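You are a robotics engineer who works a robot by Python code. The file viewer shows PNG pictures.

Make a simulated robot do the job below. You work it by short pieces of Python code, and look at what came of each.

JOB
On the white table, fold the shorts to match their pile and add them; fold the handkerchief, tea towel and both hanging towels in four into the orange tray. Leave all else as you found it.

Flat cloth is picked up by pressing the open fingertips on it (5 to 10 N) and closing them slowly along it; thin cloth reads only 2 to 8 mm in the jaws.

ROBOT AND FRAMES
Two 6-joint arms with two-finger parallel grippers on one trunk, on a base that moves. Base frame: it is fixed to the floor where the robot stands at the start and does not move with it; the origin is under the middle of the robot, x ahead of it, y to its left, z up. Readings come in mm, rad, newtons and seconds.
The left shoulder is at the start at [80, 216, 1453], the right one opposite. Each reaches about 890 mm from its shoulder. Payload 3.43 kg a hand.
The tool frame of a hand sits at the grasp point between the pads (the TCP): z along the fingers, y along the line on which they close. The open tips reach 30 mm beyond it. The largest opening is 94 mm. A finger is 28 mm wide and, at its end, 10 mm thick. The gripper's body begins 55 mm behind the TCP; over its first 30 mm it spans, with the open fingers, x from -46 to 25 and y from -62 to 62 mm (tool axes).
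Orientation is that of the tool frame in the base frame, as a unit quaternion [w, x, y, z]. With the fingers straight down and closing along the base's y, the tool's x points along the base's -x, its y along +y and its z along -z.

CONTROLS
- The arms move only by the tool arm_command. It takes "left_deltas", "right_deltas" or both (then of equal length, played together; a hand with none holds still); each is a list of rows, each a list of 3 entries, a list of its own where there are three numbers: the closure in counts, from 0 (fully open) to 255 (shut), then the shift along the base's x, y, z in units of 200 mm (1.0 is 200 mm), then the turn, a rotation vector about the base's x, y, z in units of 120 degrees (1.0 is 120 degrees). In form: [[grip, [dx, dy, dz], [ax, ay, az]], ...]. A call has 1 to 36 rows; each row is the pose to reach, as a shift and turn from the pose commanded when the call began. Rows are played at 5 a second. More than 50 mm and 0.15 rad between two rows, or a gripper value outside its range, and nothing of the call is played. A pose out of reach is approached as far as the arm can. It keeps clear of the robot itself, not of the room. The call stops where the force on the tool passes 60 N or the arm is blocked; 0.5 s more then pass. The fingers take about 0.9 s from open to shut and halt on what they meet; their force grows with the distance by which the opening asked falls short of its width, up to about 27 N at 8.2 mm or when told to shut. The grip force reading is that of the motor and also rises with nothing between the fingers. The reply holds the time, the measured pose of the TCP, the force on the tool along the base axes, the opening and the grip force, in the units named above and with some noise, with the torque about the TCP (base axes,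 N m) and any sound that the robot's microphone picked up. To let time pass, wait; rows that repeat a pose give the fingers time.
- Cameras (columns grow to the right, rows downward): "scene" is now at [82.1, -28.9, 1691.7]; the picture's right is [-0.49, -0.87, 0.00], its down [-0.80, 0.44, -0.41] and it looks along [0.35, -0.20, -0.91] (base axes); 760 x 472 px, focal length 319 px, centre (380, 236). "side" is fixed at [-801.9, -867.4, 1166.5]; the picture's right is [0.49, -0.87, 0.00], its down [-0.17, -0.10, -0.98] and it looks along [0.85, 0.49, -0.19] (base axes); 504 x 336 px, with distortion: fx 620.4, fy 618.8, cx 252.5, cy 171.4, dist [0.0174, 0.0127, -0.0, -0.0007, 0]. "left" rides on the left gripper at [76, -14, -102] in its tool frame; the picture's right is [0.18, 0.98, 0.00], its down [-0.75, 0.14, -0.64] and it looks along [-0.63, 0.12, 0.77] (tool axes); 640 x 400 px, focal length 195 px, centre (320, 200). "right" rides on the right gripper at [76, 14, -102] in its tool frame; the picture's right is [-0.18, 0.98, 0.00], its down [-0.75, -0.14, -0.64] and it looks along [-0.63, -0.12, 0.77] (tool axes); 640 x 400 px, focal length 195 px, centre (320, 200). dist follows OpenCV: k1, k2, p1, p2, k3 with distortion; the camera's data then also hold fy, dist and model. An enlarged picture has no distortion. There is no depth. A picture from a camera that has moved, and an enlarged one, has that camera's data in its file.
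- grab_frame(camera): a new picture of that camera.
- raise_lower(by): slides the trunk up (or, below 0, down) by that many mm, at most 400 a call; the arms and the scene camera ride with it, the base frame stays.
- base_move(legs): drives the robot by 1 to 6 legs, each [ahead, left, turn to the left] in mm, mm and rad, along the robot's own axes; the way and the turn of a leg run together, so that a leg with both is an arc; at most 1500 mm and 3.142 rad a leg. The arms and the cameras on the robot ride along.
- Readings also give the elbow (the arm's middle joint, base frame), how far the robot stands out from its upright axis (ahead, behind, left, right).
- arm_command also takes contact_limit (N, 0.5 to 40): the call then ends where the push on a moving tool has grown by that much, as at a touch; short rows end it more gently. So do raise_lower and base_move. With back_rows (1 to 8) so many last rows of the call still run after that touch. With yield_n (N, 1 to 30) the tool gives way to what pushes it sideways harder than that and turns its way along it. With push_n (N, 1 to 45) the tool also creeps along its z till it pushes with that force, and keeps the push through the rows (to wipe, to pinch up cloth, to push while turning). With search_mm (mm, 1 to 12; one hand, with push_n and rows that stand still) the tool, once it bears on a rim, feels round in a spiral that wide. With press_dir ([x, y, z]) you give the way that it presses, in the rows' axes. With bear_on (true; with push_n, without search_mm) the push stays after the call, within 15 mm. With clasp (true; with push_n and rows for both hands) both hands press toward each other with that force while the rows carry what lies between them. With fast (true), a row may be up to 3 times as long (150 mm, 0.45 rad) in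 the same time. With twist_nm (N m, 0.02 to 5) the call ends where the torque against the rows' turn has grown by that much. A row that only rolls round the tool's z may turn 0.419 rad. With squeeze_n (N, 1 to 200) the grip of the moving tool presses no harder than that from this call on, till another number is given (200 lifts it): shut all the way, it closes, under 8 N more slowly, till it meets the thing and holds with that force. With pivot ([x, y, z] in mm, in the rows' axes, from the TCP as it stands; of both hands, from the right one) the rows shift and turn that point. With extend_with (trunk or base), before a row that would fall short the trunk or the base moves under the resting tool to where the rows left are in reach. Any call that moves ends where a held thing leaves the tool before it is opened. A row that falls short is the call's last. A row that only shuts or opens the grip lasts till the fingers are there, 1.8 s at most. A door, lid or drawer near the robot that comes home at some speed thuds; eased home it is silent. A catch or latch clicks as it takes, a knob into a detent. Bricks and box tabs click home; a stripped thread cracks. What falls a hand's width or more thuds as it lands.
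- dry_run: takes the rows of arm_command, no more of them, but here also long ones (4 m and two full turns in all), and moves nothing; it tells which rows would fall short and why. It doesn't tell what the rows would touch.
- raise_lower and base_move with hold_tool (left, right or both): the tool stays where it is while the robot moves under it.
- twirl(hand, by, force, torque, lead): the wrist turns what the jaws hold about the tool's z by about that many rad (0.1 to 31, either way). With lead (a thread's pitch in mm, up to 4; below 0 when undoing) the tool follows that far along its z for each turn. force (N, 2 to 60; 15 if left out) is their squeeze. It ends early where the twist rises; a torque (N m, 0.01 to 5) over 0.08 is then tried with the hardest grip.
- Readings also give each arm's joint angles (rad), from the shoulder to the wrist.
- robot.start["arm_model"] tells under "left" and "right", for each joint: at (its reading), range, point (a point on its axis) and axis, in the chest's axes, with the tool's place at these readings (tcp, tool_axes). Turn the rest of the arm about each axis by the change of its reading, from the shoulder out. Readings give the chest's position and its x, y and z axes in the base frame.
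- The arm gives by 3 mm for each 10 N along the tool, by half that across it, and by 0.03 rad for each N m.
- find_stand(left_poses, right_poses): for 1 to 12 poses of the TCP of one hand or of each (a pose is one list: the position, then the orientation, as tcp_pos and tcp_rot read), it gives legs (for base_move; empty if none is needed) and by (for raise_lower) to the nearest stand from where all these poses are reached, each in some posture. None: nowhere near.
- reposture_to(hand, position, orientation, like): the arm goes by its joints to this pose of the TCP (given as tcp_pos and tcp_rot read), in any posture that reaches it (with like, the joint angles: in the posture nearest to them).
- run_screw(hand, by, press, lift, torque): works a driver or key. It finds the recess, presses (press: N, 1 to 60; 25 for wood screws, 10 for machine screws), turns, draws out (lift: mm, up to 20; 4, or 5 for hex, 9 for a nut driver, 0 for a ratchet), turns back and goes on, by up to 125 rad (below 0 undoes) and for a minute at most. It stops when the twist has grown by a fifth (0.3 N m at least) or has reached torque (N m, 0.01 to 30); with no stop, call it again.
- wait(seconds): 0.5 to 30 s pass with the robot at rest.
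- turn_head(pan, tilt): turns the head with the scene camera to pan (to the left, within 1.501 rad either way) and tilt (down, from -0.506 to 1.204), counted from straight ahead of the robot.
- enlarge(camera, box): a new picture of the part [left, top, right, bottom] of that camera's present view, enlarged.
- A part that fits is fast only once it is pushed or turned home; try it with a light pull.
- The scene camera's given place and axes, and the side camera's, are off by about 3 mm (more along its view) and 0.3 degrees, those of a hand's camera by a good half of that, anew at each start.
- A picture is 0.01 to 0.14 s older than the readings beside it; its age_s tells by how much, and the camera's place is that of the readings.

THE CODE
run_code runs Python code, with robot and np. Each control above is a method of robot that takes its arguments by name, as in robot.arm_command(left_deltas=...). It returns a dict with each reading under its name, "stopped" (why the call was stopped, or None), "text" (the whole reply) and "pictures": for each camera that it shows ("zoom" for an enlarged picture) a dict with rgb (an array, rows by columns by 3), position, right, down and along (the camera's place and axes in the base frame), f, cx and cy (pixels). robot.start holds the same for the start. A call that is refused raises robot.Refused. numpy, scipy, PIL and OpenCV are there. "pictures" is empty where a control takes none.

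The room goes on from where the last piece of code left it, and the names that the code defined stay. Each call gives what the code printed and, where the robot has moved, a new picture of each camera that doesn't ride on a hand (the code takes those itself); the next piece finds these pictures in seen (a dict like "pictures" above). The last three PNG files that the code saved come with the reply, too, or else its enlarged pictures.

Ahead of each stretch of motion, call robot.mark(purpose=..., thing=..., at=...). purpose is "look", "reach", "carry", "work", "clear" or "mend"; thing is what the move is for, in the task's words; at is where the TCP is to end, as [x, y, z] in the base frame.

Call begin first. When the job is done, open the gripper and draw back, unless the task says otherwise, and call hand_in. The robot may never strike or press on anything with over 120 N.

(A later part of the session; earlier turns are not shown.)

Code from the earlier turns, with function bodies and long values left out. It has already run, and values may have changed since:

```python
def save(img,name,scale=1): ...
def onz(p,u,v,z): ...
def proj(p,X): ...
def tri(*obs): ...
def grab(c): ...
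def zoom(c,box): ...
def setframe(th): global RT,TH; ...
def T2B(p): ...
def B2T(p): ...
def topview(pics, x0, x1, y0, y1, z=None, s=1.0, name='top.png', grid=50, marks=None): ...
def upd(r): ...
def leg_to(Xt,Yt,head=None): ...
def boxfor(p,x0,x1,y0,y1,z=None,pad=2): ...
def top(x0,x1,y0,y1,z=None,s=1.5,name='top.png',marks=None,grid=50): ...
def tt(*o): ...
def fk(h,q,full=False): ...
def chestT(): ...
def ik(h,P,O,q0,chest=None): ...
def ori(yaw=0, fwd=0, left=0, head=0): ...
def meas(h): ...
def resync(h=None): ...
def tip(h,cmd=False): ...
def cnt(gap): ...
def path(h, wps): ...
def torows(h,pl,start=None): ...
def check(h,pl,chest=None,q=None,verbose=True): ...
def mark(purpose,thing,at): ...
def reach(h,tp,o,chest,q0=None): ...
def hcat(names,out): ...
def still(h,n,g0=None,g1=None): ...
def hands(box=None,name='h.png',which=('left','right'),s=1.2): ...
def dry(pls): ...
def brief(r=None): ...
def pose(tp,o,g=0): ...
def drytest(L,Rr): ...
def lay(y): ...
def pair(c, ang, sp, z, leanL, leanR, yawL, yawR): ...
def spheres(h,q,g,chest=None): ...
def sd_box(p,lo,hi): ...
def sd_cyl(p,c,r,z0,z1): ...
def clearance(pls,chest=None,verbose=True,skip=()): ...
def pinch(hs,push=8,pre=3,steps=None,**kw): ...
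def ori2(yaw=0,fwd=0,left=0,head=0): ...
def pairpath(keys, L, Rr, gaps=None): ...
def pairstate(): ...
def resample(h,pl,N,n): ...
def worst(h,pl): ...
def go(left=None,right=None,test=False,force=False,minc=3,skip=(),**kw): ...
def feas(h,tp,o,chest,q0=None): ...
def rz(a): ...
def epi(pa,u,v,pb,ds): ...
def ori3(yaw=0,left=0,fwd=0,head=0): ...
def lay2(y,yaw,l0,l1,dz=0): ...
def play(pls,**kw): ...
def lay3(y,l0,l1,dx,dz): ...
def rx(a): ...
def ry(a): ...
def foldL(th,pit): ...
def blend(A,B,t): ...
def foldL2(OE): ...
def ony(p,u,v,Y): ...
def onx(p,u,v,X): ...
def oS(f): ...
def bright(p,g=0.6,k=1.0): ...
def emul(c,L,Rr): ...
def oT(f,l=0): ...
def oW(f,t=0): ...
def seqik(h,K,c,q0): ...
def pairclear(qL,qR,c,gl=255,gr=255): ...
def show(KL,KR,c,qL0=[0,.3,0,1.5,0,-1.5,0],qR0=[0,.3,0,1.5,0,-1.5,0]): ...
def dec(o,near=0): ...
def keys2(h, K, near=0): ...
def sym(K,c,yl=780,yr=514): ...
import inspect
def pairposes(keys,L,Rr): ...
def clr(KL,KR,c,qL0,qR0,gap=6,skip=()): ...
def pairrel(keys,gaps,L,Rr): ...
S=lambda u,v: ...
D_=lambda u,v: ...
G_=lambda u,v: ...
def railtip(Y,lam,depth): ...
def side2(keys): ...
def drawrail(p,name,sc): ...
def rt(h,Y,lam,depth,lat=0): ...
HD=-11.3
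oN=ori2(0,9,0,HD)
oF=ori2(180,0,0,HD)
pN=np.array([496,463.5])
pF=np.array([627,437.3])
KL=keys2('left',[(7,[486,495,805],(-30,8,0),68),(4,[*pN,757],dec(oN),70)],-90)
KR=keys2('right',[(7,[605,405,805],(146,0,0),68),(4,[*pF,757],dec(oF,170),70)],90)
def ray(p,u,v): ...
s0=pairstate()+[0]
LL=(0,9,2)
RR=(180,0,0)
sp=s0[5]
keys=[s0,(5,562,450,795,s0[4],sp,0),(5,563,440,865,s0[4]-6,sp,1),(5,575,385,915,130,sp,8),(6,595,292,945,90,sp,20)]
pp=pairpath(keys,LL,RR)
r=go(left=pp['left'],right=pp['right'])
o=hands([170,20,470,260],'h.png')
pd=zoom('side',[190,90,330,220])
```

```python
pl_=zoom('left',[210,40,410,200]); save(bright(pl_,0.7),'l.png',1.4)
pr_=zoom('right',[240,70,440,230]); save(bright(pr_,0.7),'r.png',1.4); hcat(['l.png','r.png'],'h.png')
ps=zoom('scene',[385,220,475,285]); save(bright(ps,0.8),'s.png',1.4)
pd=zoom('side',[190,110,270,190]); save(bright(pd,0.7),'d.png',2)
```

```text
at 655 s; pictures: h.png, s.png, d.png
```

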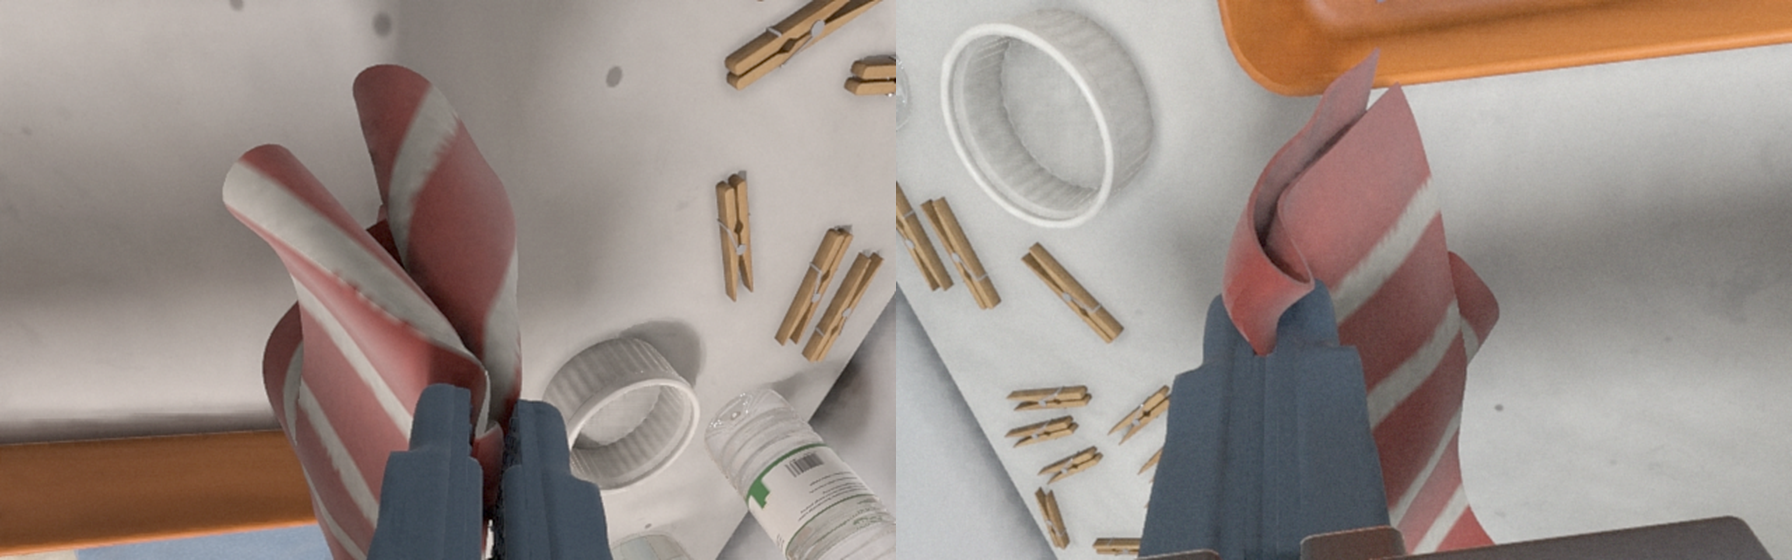

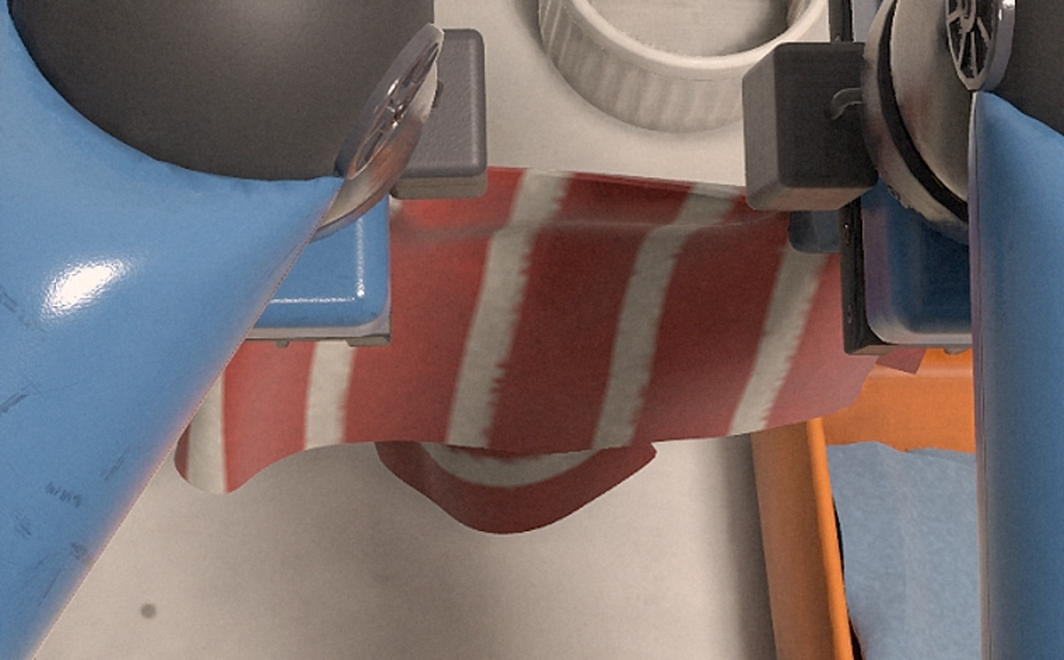

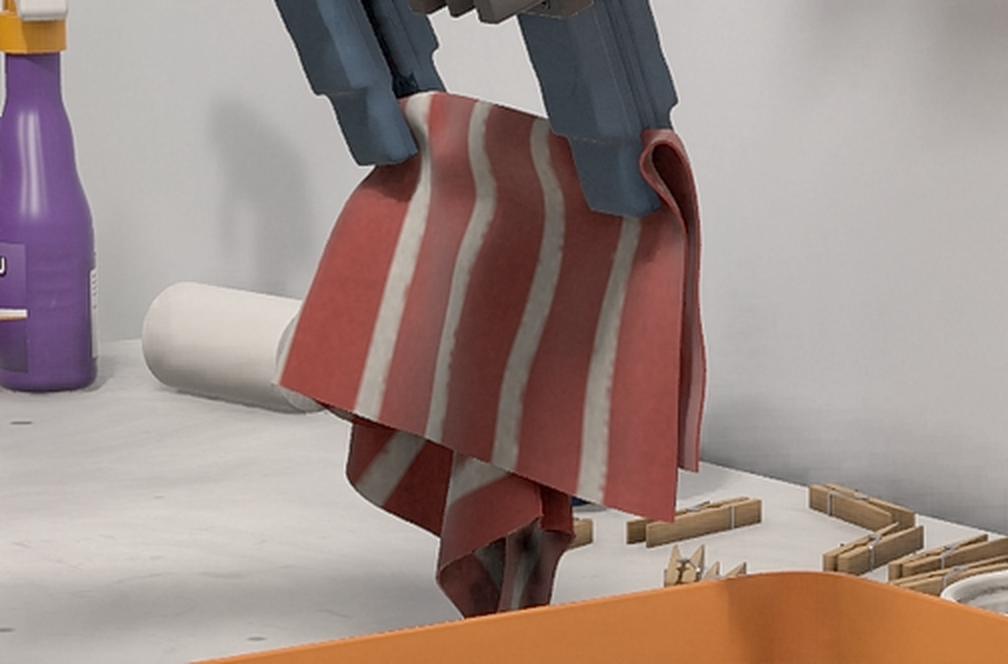

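```python
s0=pairstate()+[20]; print(s0)
mark('mend','red hanging towel',[490,463,790])
LL=(0,9,2); sp=132
keys=[s0,(6,625,375,935,128,sp,8),(5,650,432,912,165,sp,0),(4,615,440,868,169,sp,0),(3,592,445,843,169,sp,0)]
pp=pairpath(keys,LL,RR)
r=go(left=pp['left'],right=pp['right'])
o=hands([170,20,470,260],'h.png')
pd=zoom('side',[140,110,260,210]); save(bright(pd,0.8),'d.png',2)
```

```text
[0, np.float64(594.0632383010444), np.float64(291.7872373725586), np.float64(939.5870735751979), np.float64(89.44835482614374), np.float64(136.0557168091008), 20]
left rows 21 step 15 mm 0.138 rad, joint step 0.13 bad [] q end [-0.54, 0.01, 0.0, 1.78, -0.05, -1.64, 0.34]
right rows 21 step 23 mm 0.138 rad, joint step 0.12 bad [] q end [-0.43, 0.49, 0.0, 1.12, 0.0, -1.6, -2.52]
clearance (mm,row,part) {'arms': (12, 16, 2, 1)}
t 660.0 stopped None | base [103.83 429.28] dh -0.001 chest z 1407.3
   left tip [527.45 457.59 845.66] F [ 1.52 -0.76  0.  ] gap 8.4 gf 27.2 q [-0.53, 0.01, 0.0, 1.78, -0.05, -1.64, 0.34]
   right tip [656.94 432.57 843.2 ] F [ 1.1  -0.29  0.  ] gap 2.6 gf 9.2 q [-0.43, 0.49, 0.0, 1.1, 0.0, -1.61, -2.52]
at 660 s; pictures: scene, side, h.png, d.png
```

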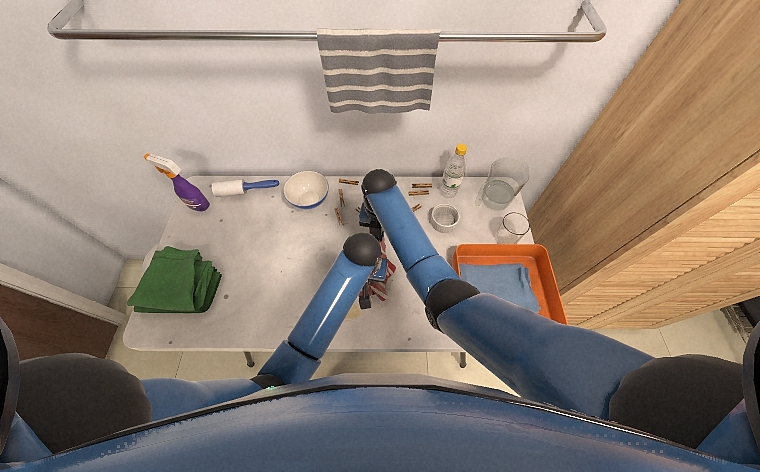

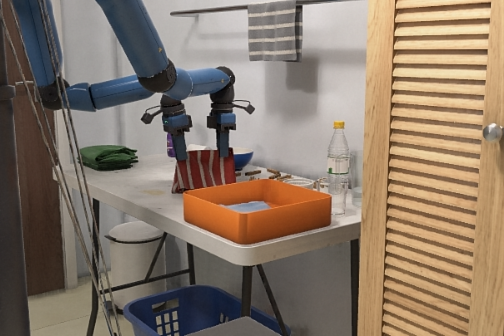

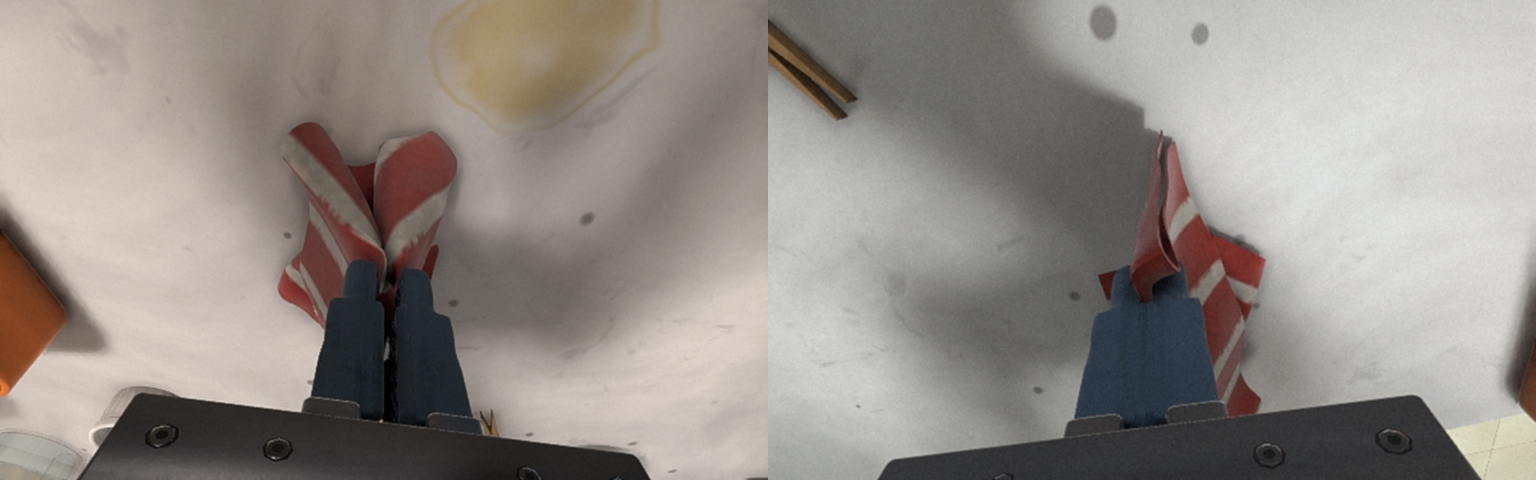

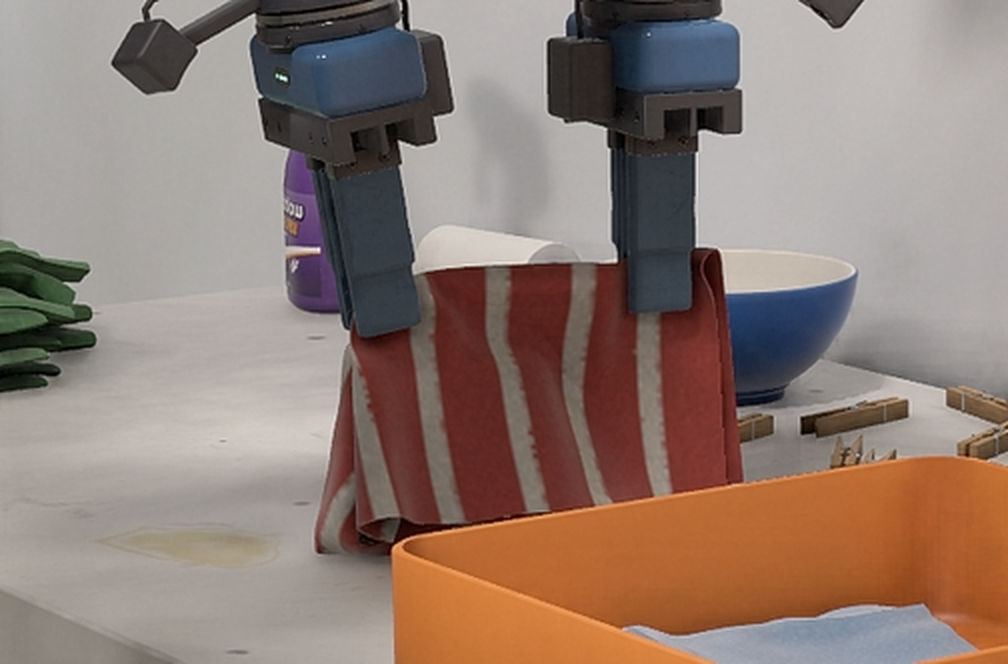

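```python
s0=pairstate()+[0]
keys=[s0,(3,583,432,831,169,sp,0),(4,570,438,800,169,sp,0)]
pp=pairpath(keys,LL,RR)
r=go(left=pp['left'],right=pp['right'])
o=hands([170,20,470,260],'h.png')
pd=zoom('side',[140,110,260,210]); save(bright(pd,0.8),'d.png',2)
```

```text
left rows 7 step 11 mm 0.006 rad, joint step 0.03 bad [] q end [-0.59, -0.03, 0.0, 1.69, -0.06, -1.51, 0.39]
right rows 7 step 11 mm 0.007 rad, joint step 0.03 bad [] q end [-0.43, 0.43, 0.0, 1.08, 0.0, -1.51, -2.52]
clearance (mm,row,part) {'arms': (14, 1, 2, 1)}
t 662.2 stopped None | base [103.83 429.28] dh -0.001 chest z 1407.2
   left tip [505.13 451.03 801.38] F [ 0.79 -1.08 -0.1 ] gap 8.4 gf 27.1 q [-0.59, -0.04, 0.0, 1.69, -0.07, -1.51, 0.4]
   right tip [635.18 424.66 800.  ] F [ 0.77  0.22 -0.3 ] gap 2.6 gf 9.5 q [-0.43, 0.43, 0.0, 1.08, 0.0, -1.5, -2.52]
at 662 s; pictures: scene, side, h.png, d.png
```

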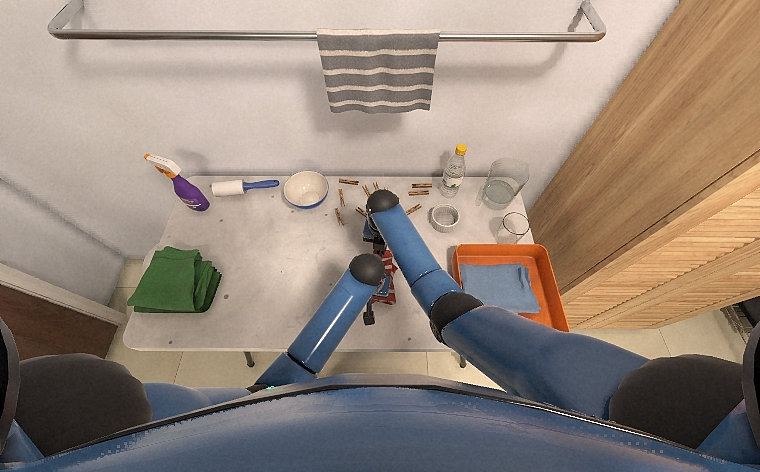

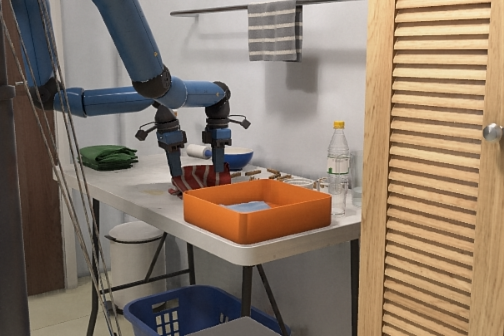

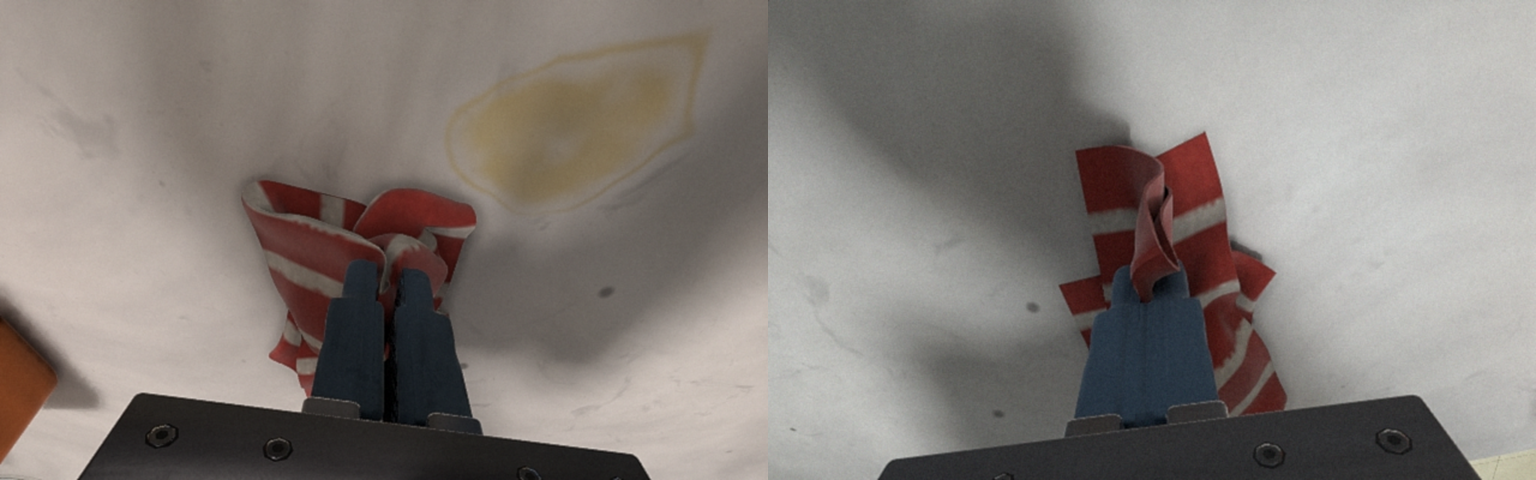

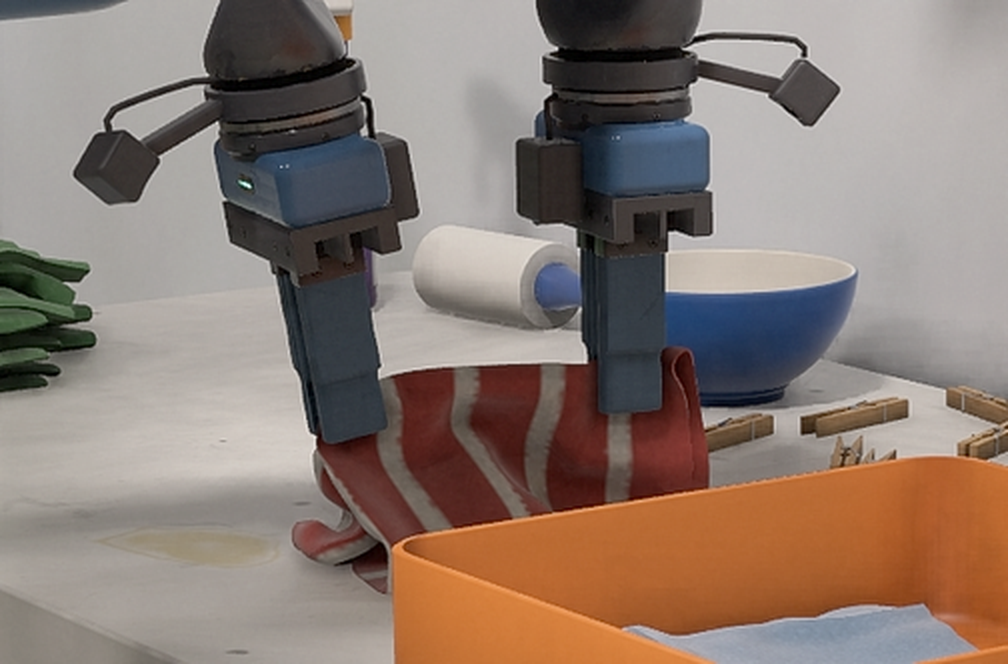

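```python
mark('mend','red hanging towel',[470,540,870])
KL=keys2('left',[(2,[503,450,793],None,24),(3,[500,453,835],(-14,9,0),28),(5,[478,535,850],(-65,6,-6),20)],0)
KR=keys2('right',[(2,[633,424,792],None,24),(3,[632,421,835],(165,0,0),28),(5,[565,335,850],(115,4,6),20)],170)
r=go(left=KL,right=KR)
o=hands([120,20,520,270],'h.png')
zz=top(420,760,270,640,z=748,s=2.2,name='top.png')
```

```text
left rows 19 step 14 mm 0.139 rad, joint step 0.19 bad [] q end [-0.32, -0.19, 0.0, 2.0, 0.07, -1.67, -0.8]
right rows 19 step 19 mm 0.137 rad, joint step 0.11 bad [] q end [-0.25, 0.06, 0.0, 1.73, 0.08, -1.7, -1.74]
clearance (mm,row,part) {'arms': (17, 8, 2, 1)}
t 666.6 stopped None | base [103.83 429.28] dh -0.001 chest z 1407.2
   left tip [477.78 535.06 850.12] F [ 0.2  -0.46 -1.4 ] gap 21.4 gf 0.1 q [-0.31, -0.19, 0.0, 2.0, 0.06, -1.68, -0.8]
   right tip [564.86 335.69 850.22] F [0.45 1.5  0.3 ] gap 20.6 gf 0.1 q [-0.26, 0.07, 0.0, 1.73, 0.08, -1.7, -1.73]
at 667 s; pictures: scene, side, h.png, top.png
```

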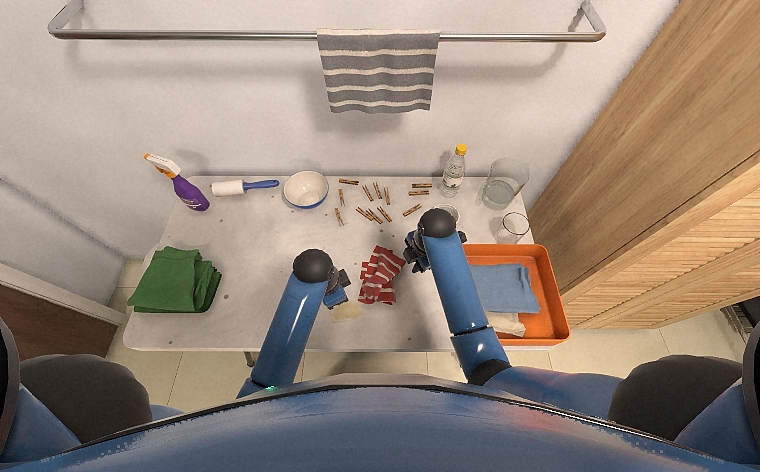

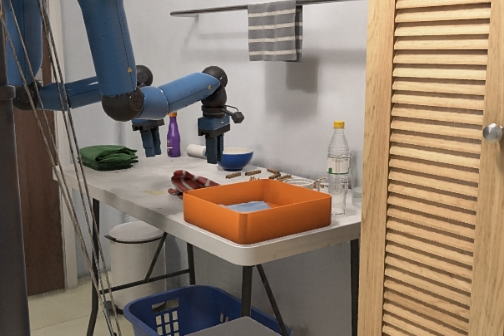

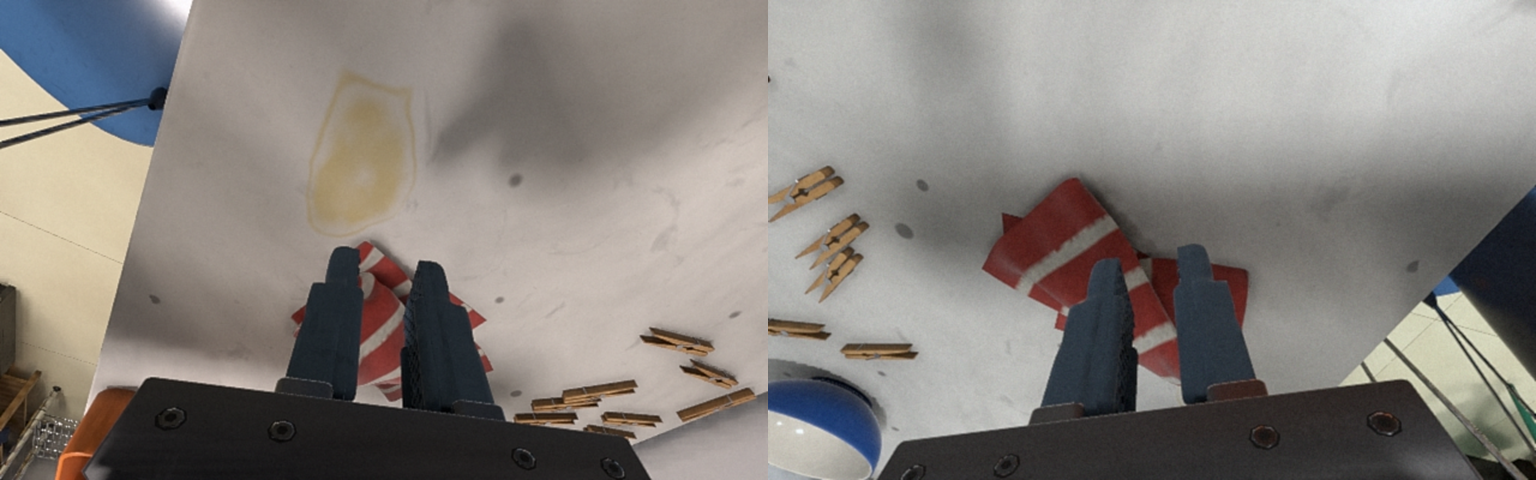

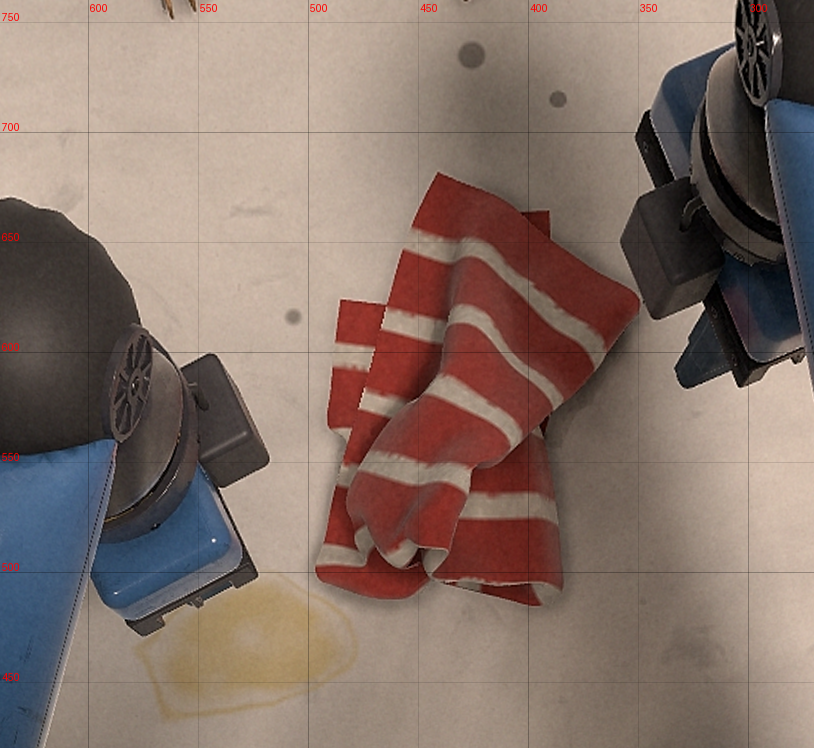

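```python
ps=zoom('scene',[350,265,410,310]); save(bright(ps,0.8),'s.png',1.4)
pd=zoom('side',[160,160,225,202]); save(bright(pd,0.7),'d.png',2)
pl_=zoom('left',[260,150,380,250]); save(bright(pl_,0.7),'l.png',1.3)
pr_=zoom('right',[320,150,440,250]); save(bright(pr_,0.7),'r.png',1.3); hcat(['l.png','r.png'],'h.png')
```

```text
at 667 s; pictures: s.png, d.png, h.png
```

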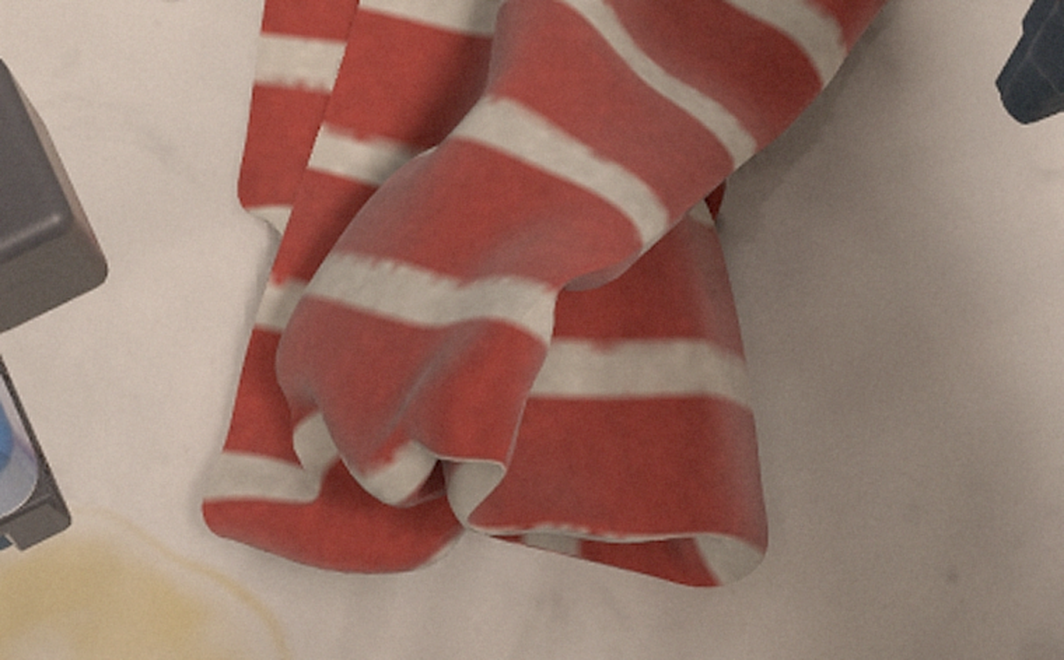

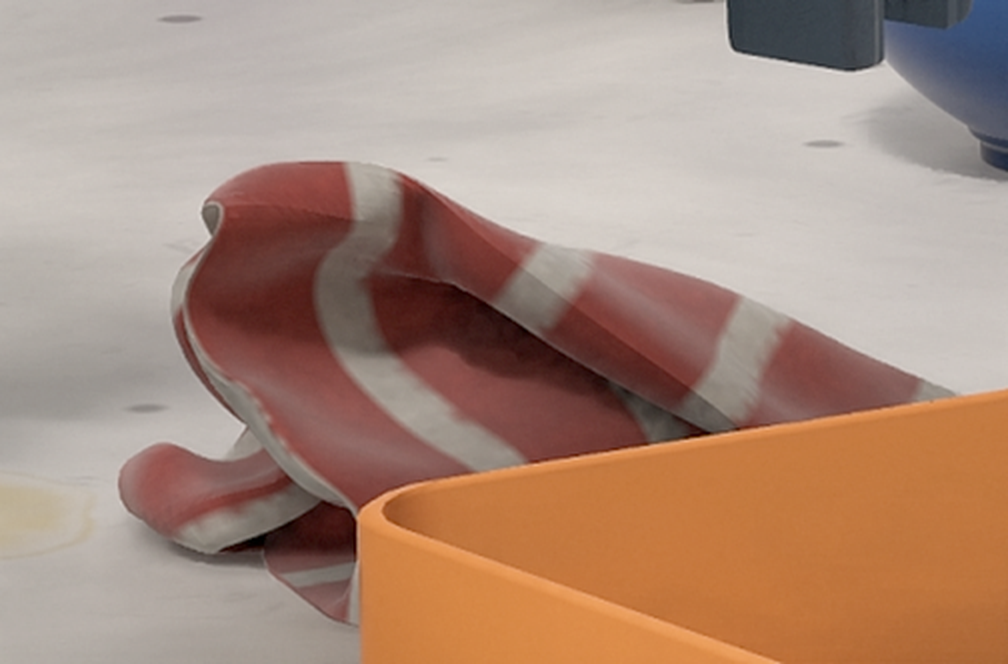

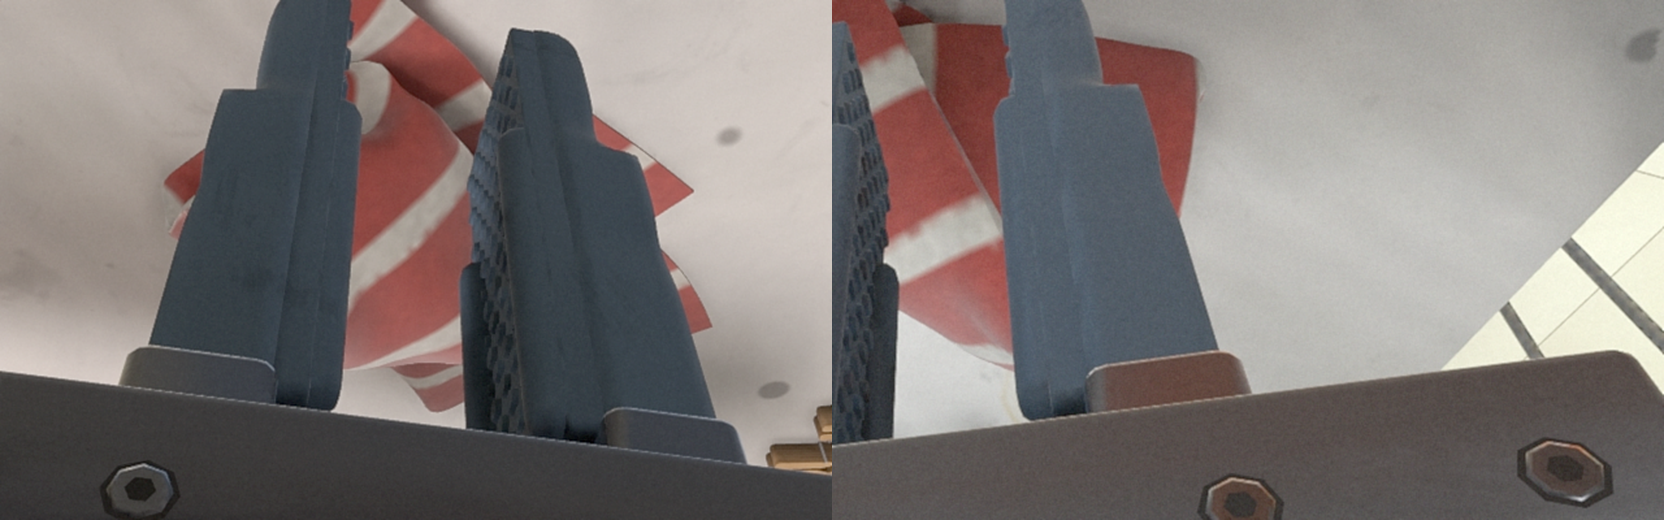

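```python
mark('mend','red hanging towel',[507,485,773])
oB=ori2(-92,0,0)
KL=[(4,[500,520,790],ori2(-86,1,-1),25),(3,[507,490,763],oB,25),(3,[507,485.5,746],oB,25)]
r=go(left=KL)
pl_=zoom('left',[240,100,400,220]); save(bright(pl_,0.7),'l.png',1.3)
r=pinch(['left'],push=7,pre=3,steps=[19,13],press_dir=[0,0,-1])
pl_=zoom('left',[240,100,400,220]); save(bright(pl_,0.7),'r.png',1.3); hcat(['l.png','r.png'],'h.png')
```

```text
left rows 10 step 19 mm 0.097 rad, joint step 0.09 bad [] q end [-0.47, 0.03, 0.0, 1.45, -0.0, -1.48, -1.14]
clearance (mm,row,part) {'arms': (78, 9, 2, 3)}
t 668.9 stopped None | base [103.83 429.28] dh -0.001 chest z 1407.2
   left tip [507.17 485.2  746.1 ] F [-0.67  0.8   1.  ] gap 25.4 gf 0.1 q [-0.46, 0.03, 0.0, 1.45, 0.0, -1.48, -1.14]
   right tip [564.76 335.65 850.32] F [ 0.07  0.35 -0.7 ] gap 20.6 gf 0.1 q [-0.26, 0.07, 0.0, 1.73, 0.08, -1.7, -1.73]
t 671.5 stopped None | base [103.83 429.28] dh -0.001 chest z 1407.3
   left tip [508.6  484.83 742.  ] F [0.17 2.14 6.8 ] gap 8.4 gf 15.1 q [-0.46, 0.04, 0.0, 1.43, 0.0, -1.47, -1.14]
   right tip [564.35 335.58 850.52] F [-0.07  0.41 -0.2 ] gap 20.6 gf 0.0 q [-0.26, 0.07, 0.0, 1.73, 0.08, -1.7, -1.73]
at 672 s; pictures: scene, side, h.png
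```

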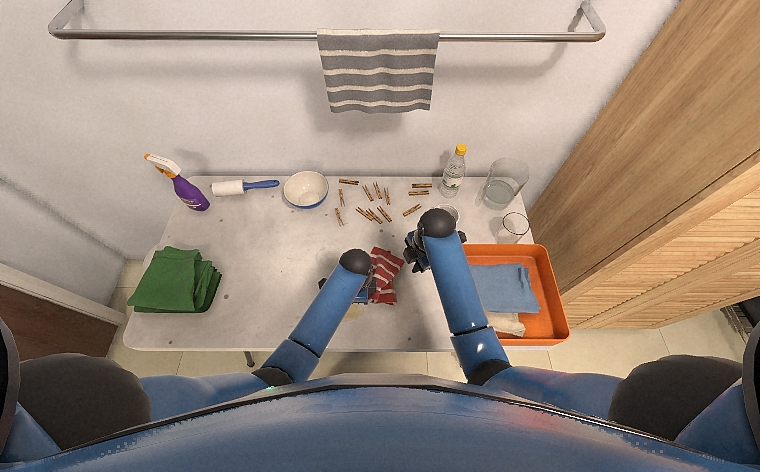

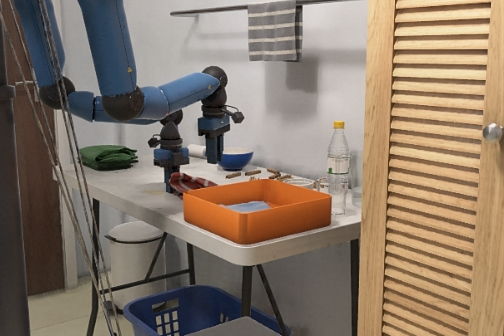

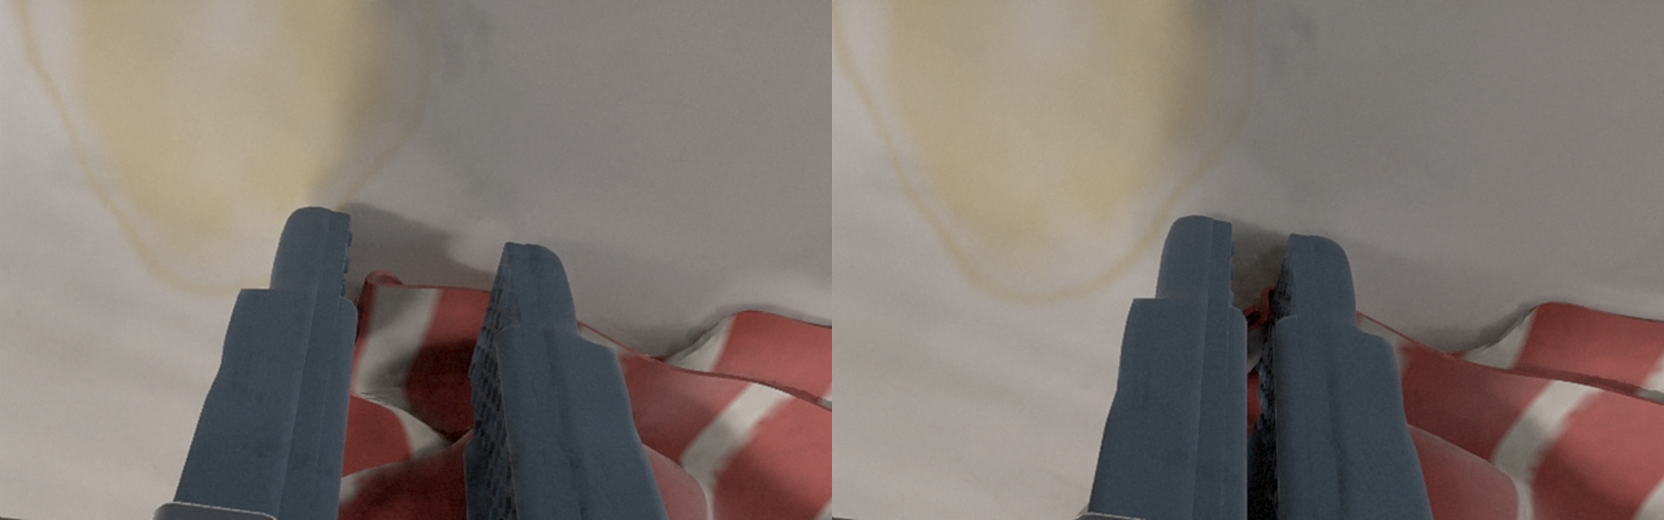

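```python
mark('mend','red hanging towel',[495,650,800])
KL=[(3,[507,497,760],oB,None),(9,[495,650,772],ori2(-95,0,0),None)]
r=go(left=KL)
pl_=zoom('left',[240,100,400,220]); save(bright(pl_,0.7),'l.png',1.3)
pr_=grab('right'); save(bright(pr_,0.8),'r.png',1.3); hcat(['l.png','r.png'],'h.png')
zz=top(420,760,330,700,z=748,s=2.2,name='top.png')
```

```text
left rows 12 step 26 mm 0.006 rad, joint step 0.09 bad [] q end [0.01, -0.11, 0.0, 1.69, -0.0, -1.57, -1.66]
clearance (mm,row,part) {'arms': (79, 0, 2, 3)}
t 674.5 stopped None | base [103.83 429.28] dh -0.001 chest z 1407.2
   left tip [493.62 650.38 768.3 ] F [ 0.92 -0.37 -1.5 ] gap 8.4 gf 14.3 q [0.01, -0.12, 0.0, 1.68, -0.0, -1.57, -1.67]
   right tip [564.76 335.65 850.32] F [-0.32  0.74  0.2 ] gap 20.6 gf 0.1 q [-0.26, 0.07, 0.0, 1.73, 0.08, -1.7, -1.73]
at 674 s; pictures: scene, side, h.png, top.png
```

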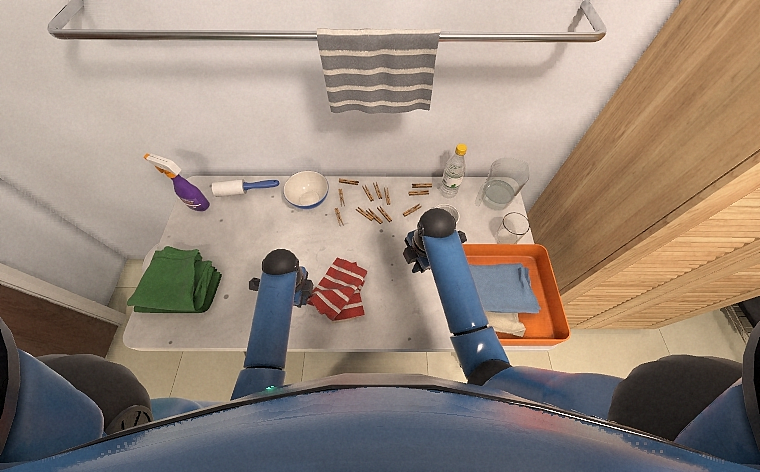

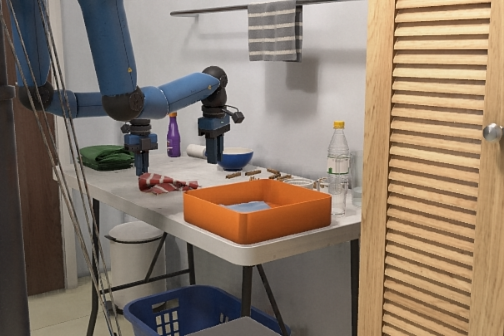

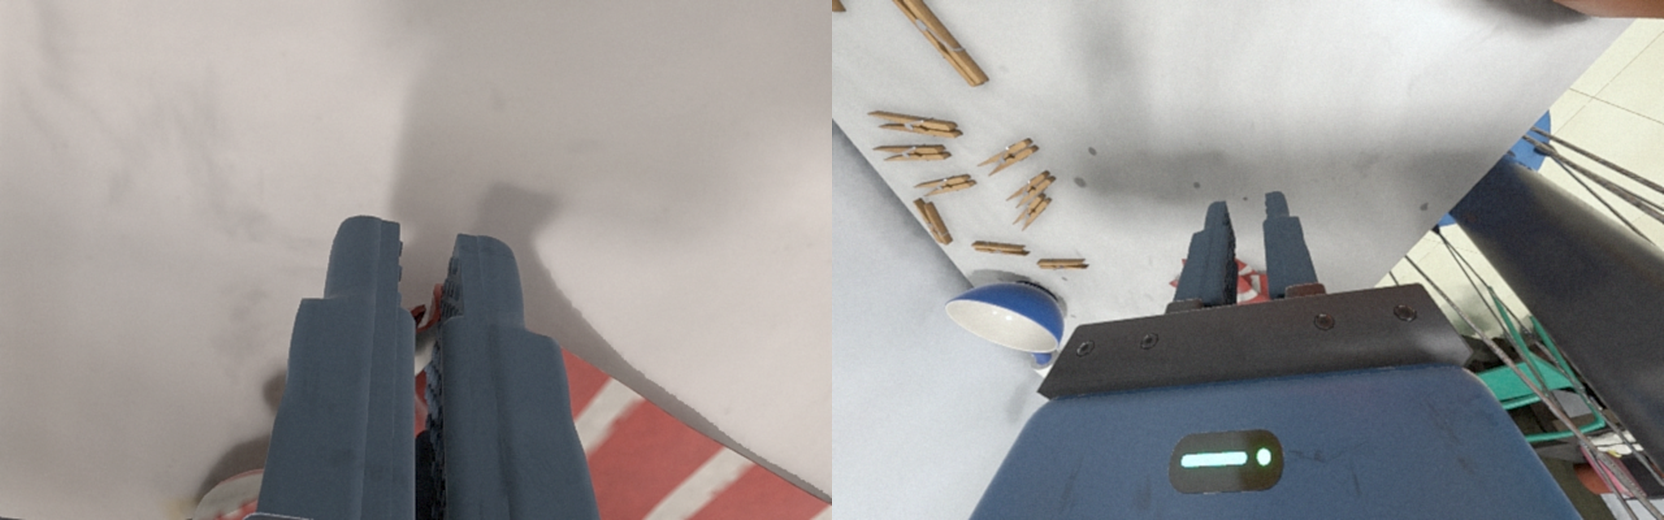

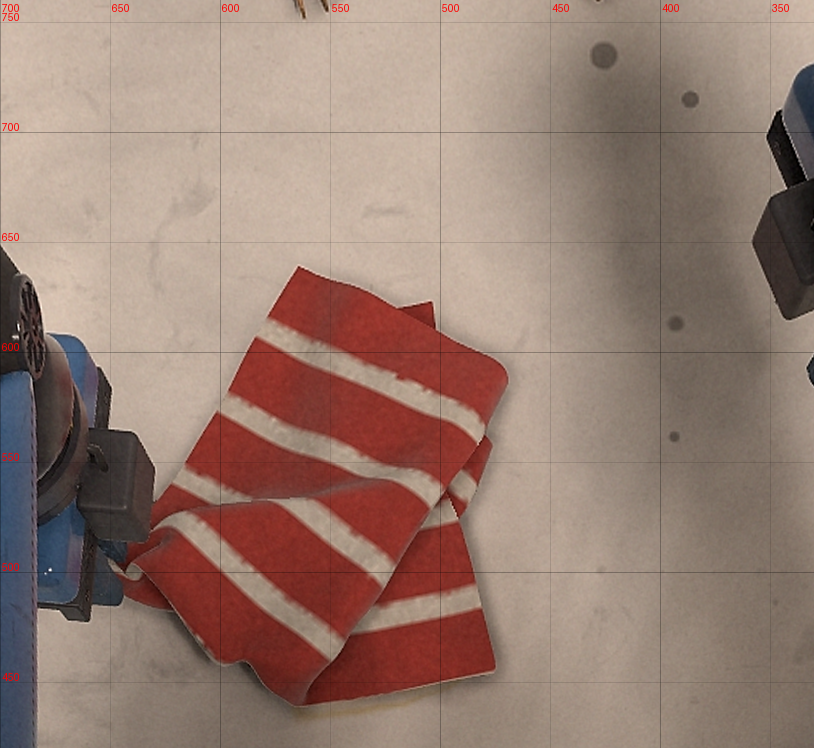

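```python
mark('mend','red hanging towel',[460,492,772])
oA=ori2(90,5,0,10)
KR=[(5,[480,455,800],ori2(102,5,1,0),28),(4,[461,492,752],oA,28)]
r=go(right=KR)
pr_=zoom('right',[230,90,410,230]); save(bright(pr_,0.7),'r.png',1.6)
topview([pr_],410,520,440,560,z=744,s=5,name='t.png',grid=10)
```

```text
right rows 9 step 40 mm 0.047 rad, joint step 0.15 bad [] q end [-0.81, 0.07, 0.0, 1.42, -0.05, -1.42, -0.93]
clearance (mm,row,part) {'arms': (61, 8, 3, 3)}
t 676.7 stopped None | base [103.83 429.28] dh -0.001 chest z 1407.2
   left tip [493.68 650.73 768.2 ] F [ 0.55 -0.53 -1.3 ] gap 8.4 gf 14.6 q [0.01, -0.12, 0.0, 1.68, -0.0, -1.57, -1.67]
   right tip [460.84 492.11 751.61] F [ 1.6  -1.71 -0.6 ] gap 27.6 gf 0.0 q [-0.81, 0.07, 0.0, 1.42, -0.05, -1.42, -0.93]
at 677 s; pictures: scene, side, r.png, t.png
```

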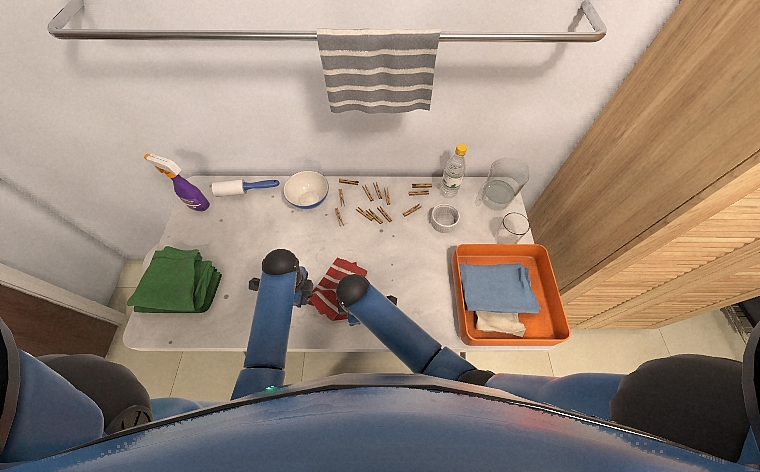

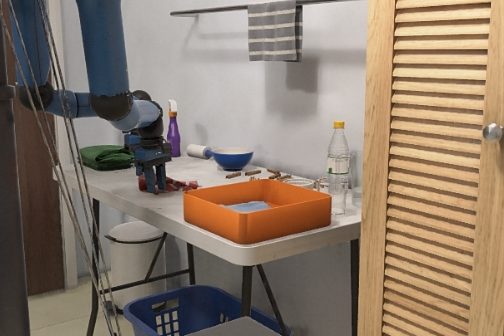

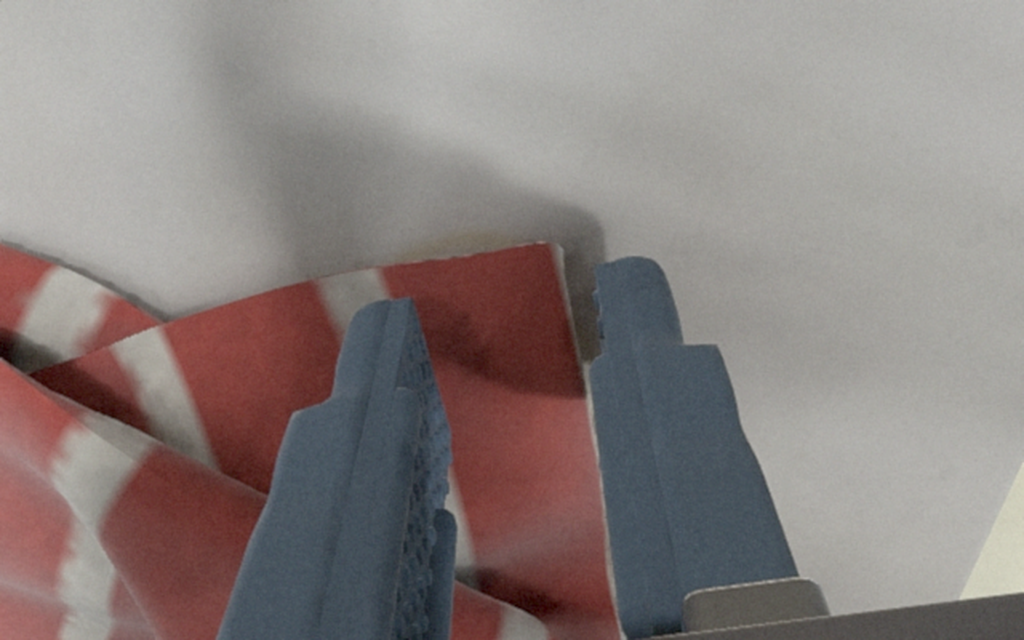

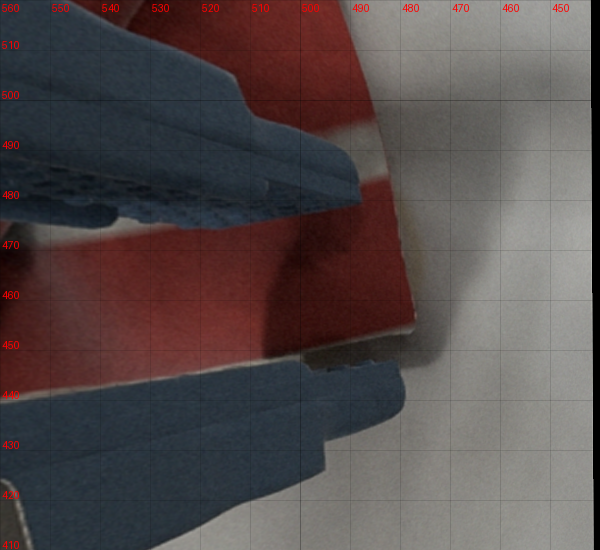

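```python
r=go(right=[(2,[460.5,492,745],oA,None)])
r=pinch(['right'],push=8,pre=3,steps=[21,14],press_dir=[0,0,-1])
pr_=zoom('right',[230,90,410,230]); save(bright(pr_,0.7),'r.png',1.6)
```

```text
right rows 2 step 3 mm 0.001 rad, joint step 0.01 bad [] q end [-0.81, 0.07, 0.0, 1.4, -0.05, -1.4, -0.93]
clearance (mm,row,part) {'arms': (62, 0, 3, 3)}
t 677.3 stopped None | base [103.83 429.28] dh -0.001 chest z 1407.2
   left tip [493.59 650.69 768.2 ] F [ 0.59 -0.62 -1.2 ] gap 8.4 gf 14.6 q [0.01, -0.12, 0.0, 1.68, -0.0, -1.57, -1.67]
   right tip [461.08 492.3  745.72] F [-0.09  2.25 -1.6 ] gap 27.6 gf 0.0 q [-0.81, 0.07, 0.0, 1.4, -0.05, -1.4, -0.93]
t 679.8 stopped None | base [103.83 429.28] dh -0.001 chest z 1407.3
   left tip [493.04 650.46 768.6 ] F [ 0.59 -0.62 -1.2 ] gap 8.4 gf 15.1 q [0.01, -0.12, 0.0, 1.68, -0.0, -1.57, -1.67]
   right tip [461.53 493.42 741.94] F [ 0.21 -1.    7.7 ] gap 8.9 gf 26.5 q [-0.82, 0.07, 0.0, 1.38, -0.05, -1.38, -0.93]
at 680 s; pictures: scene, side, r.png
```

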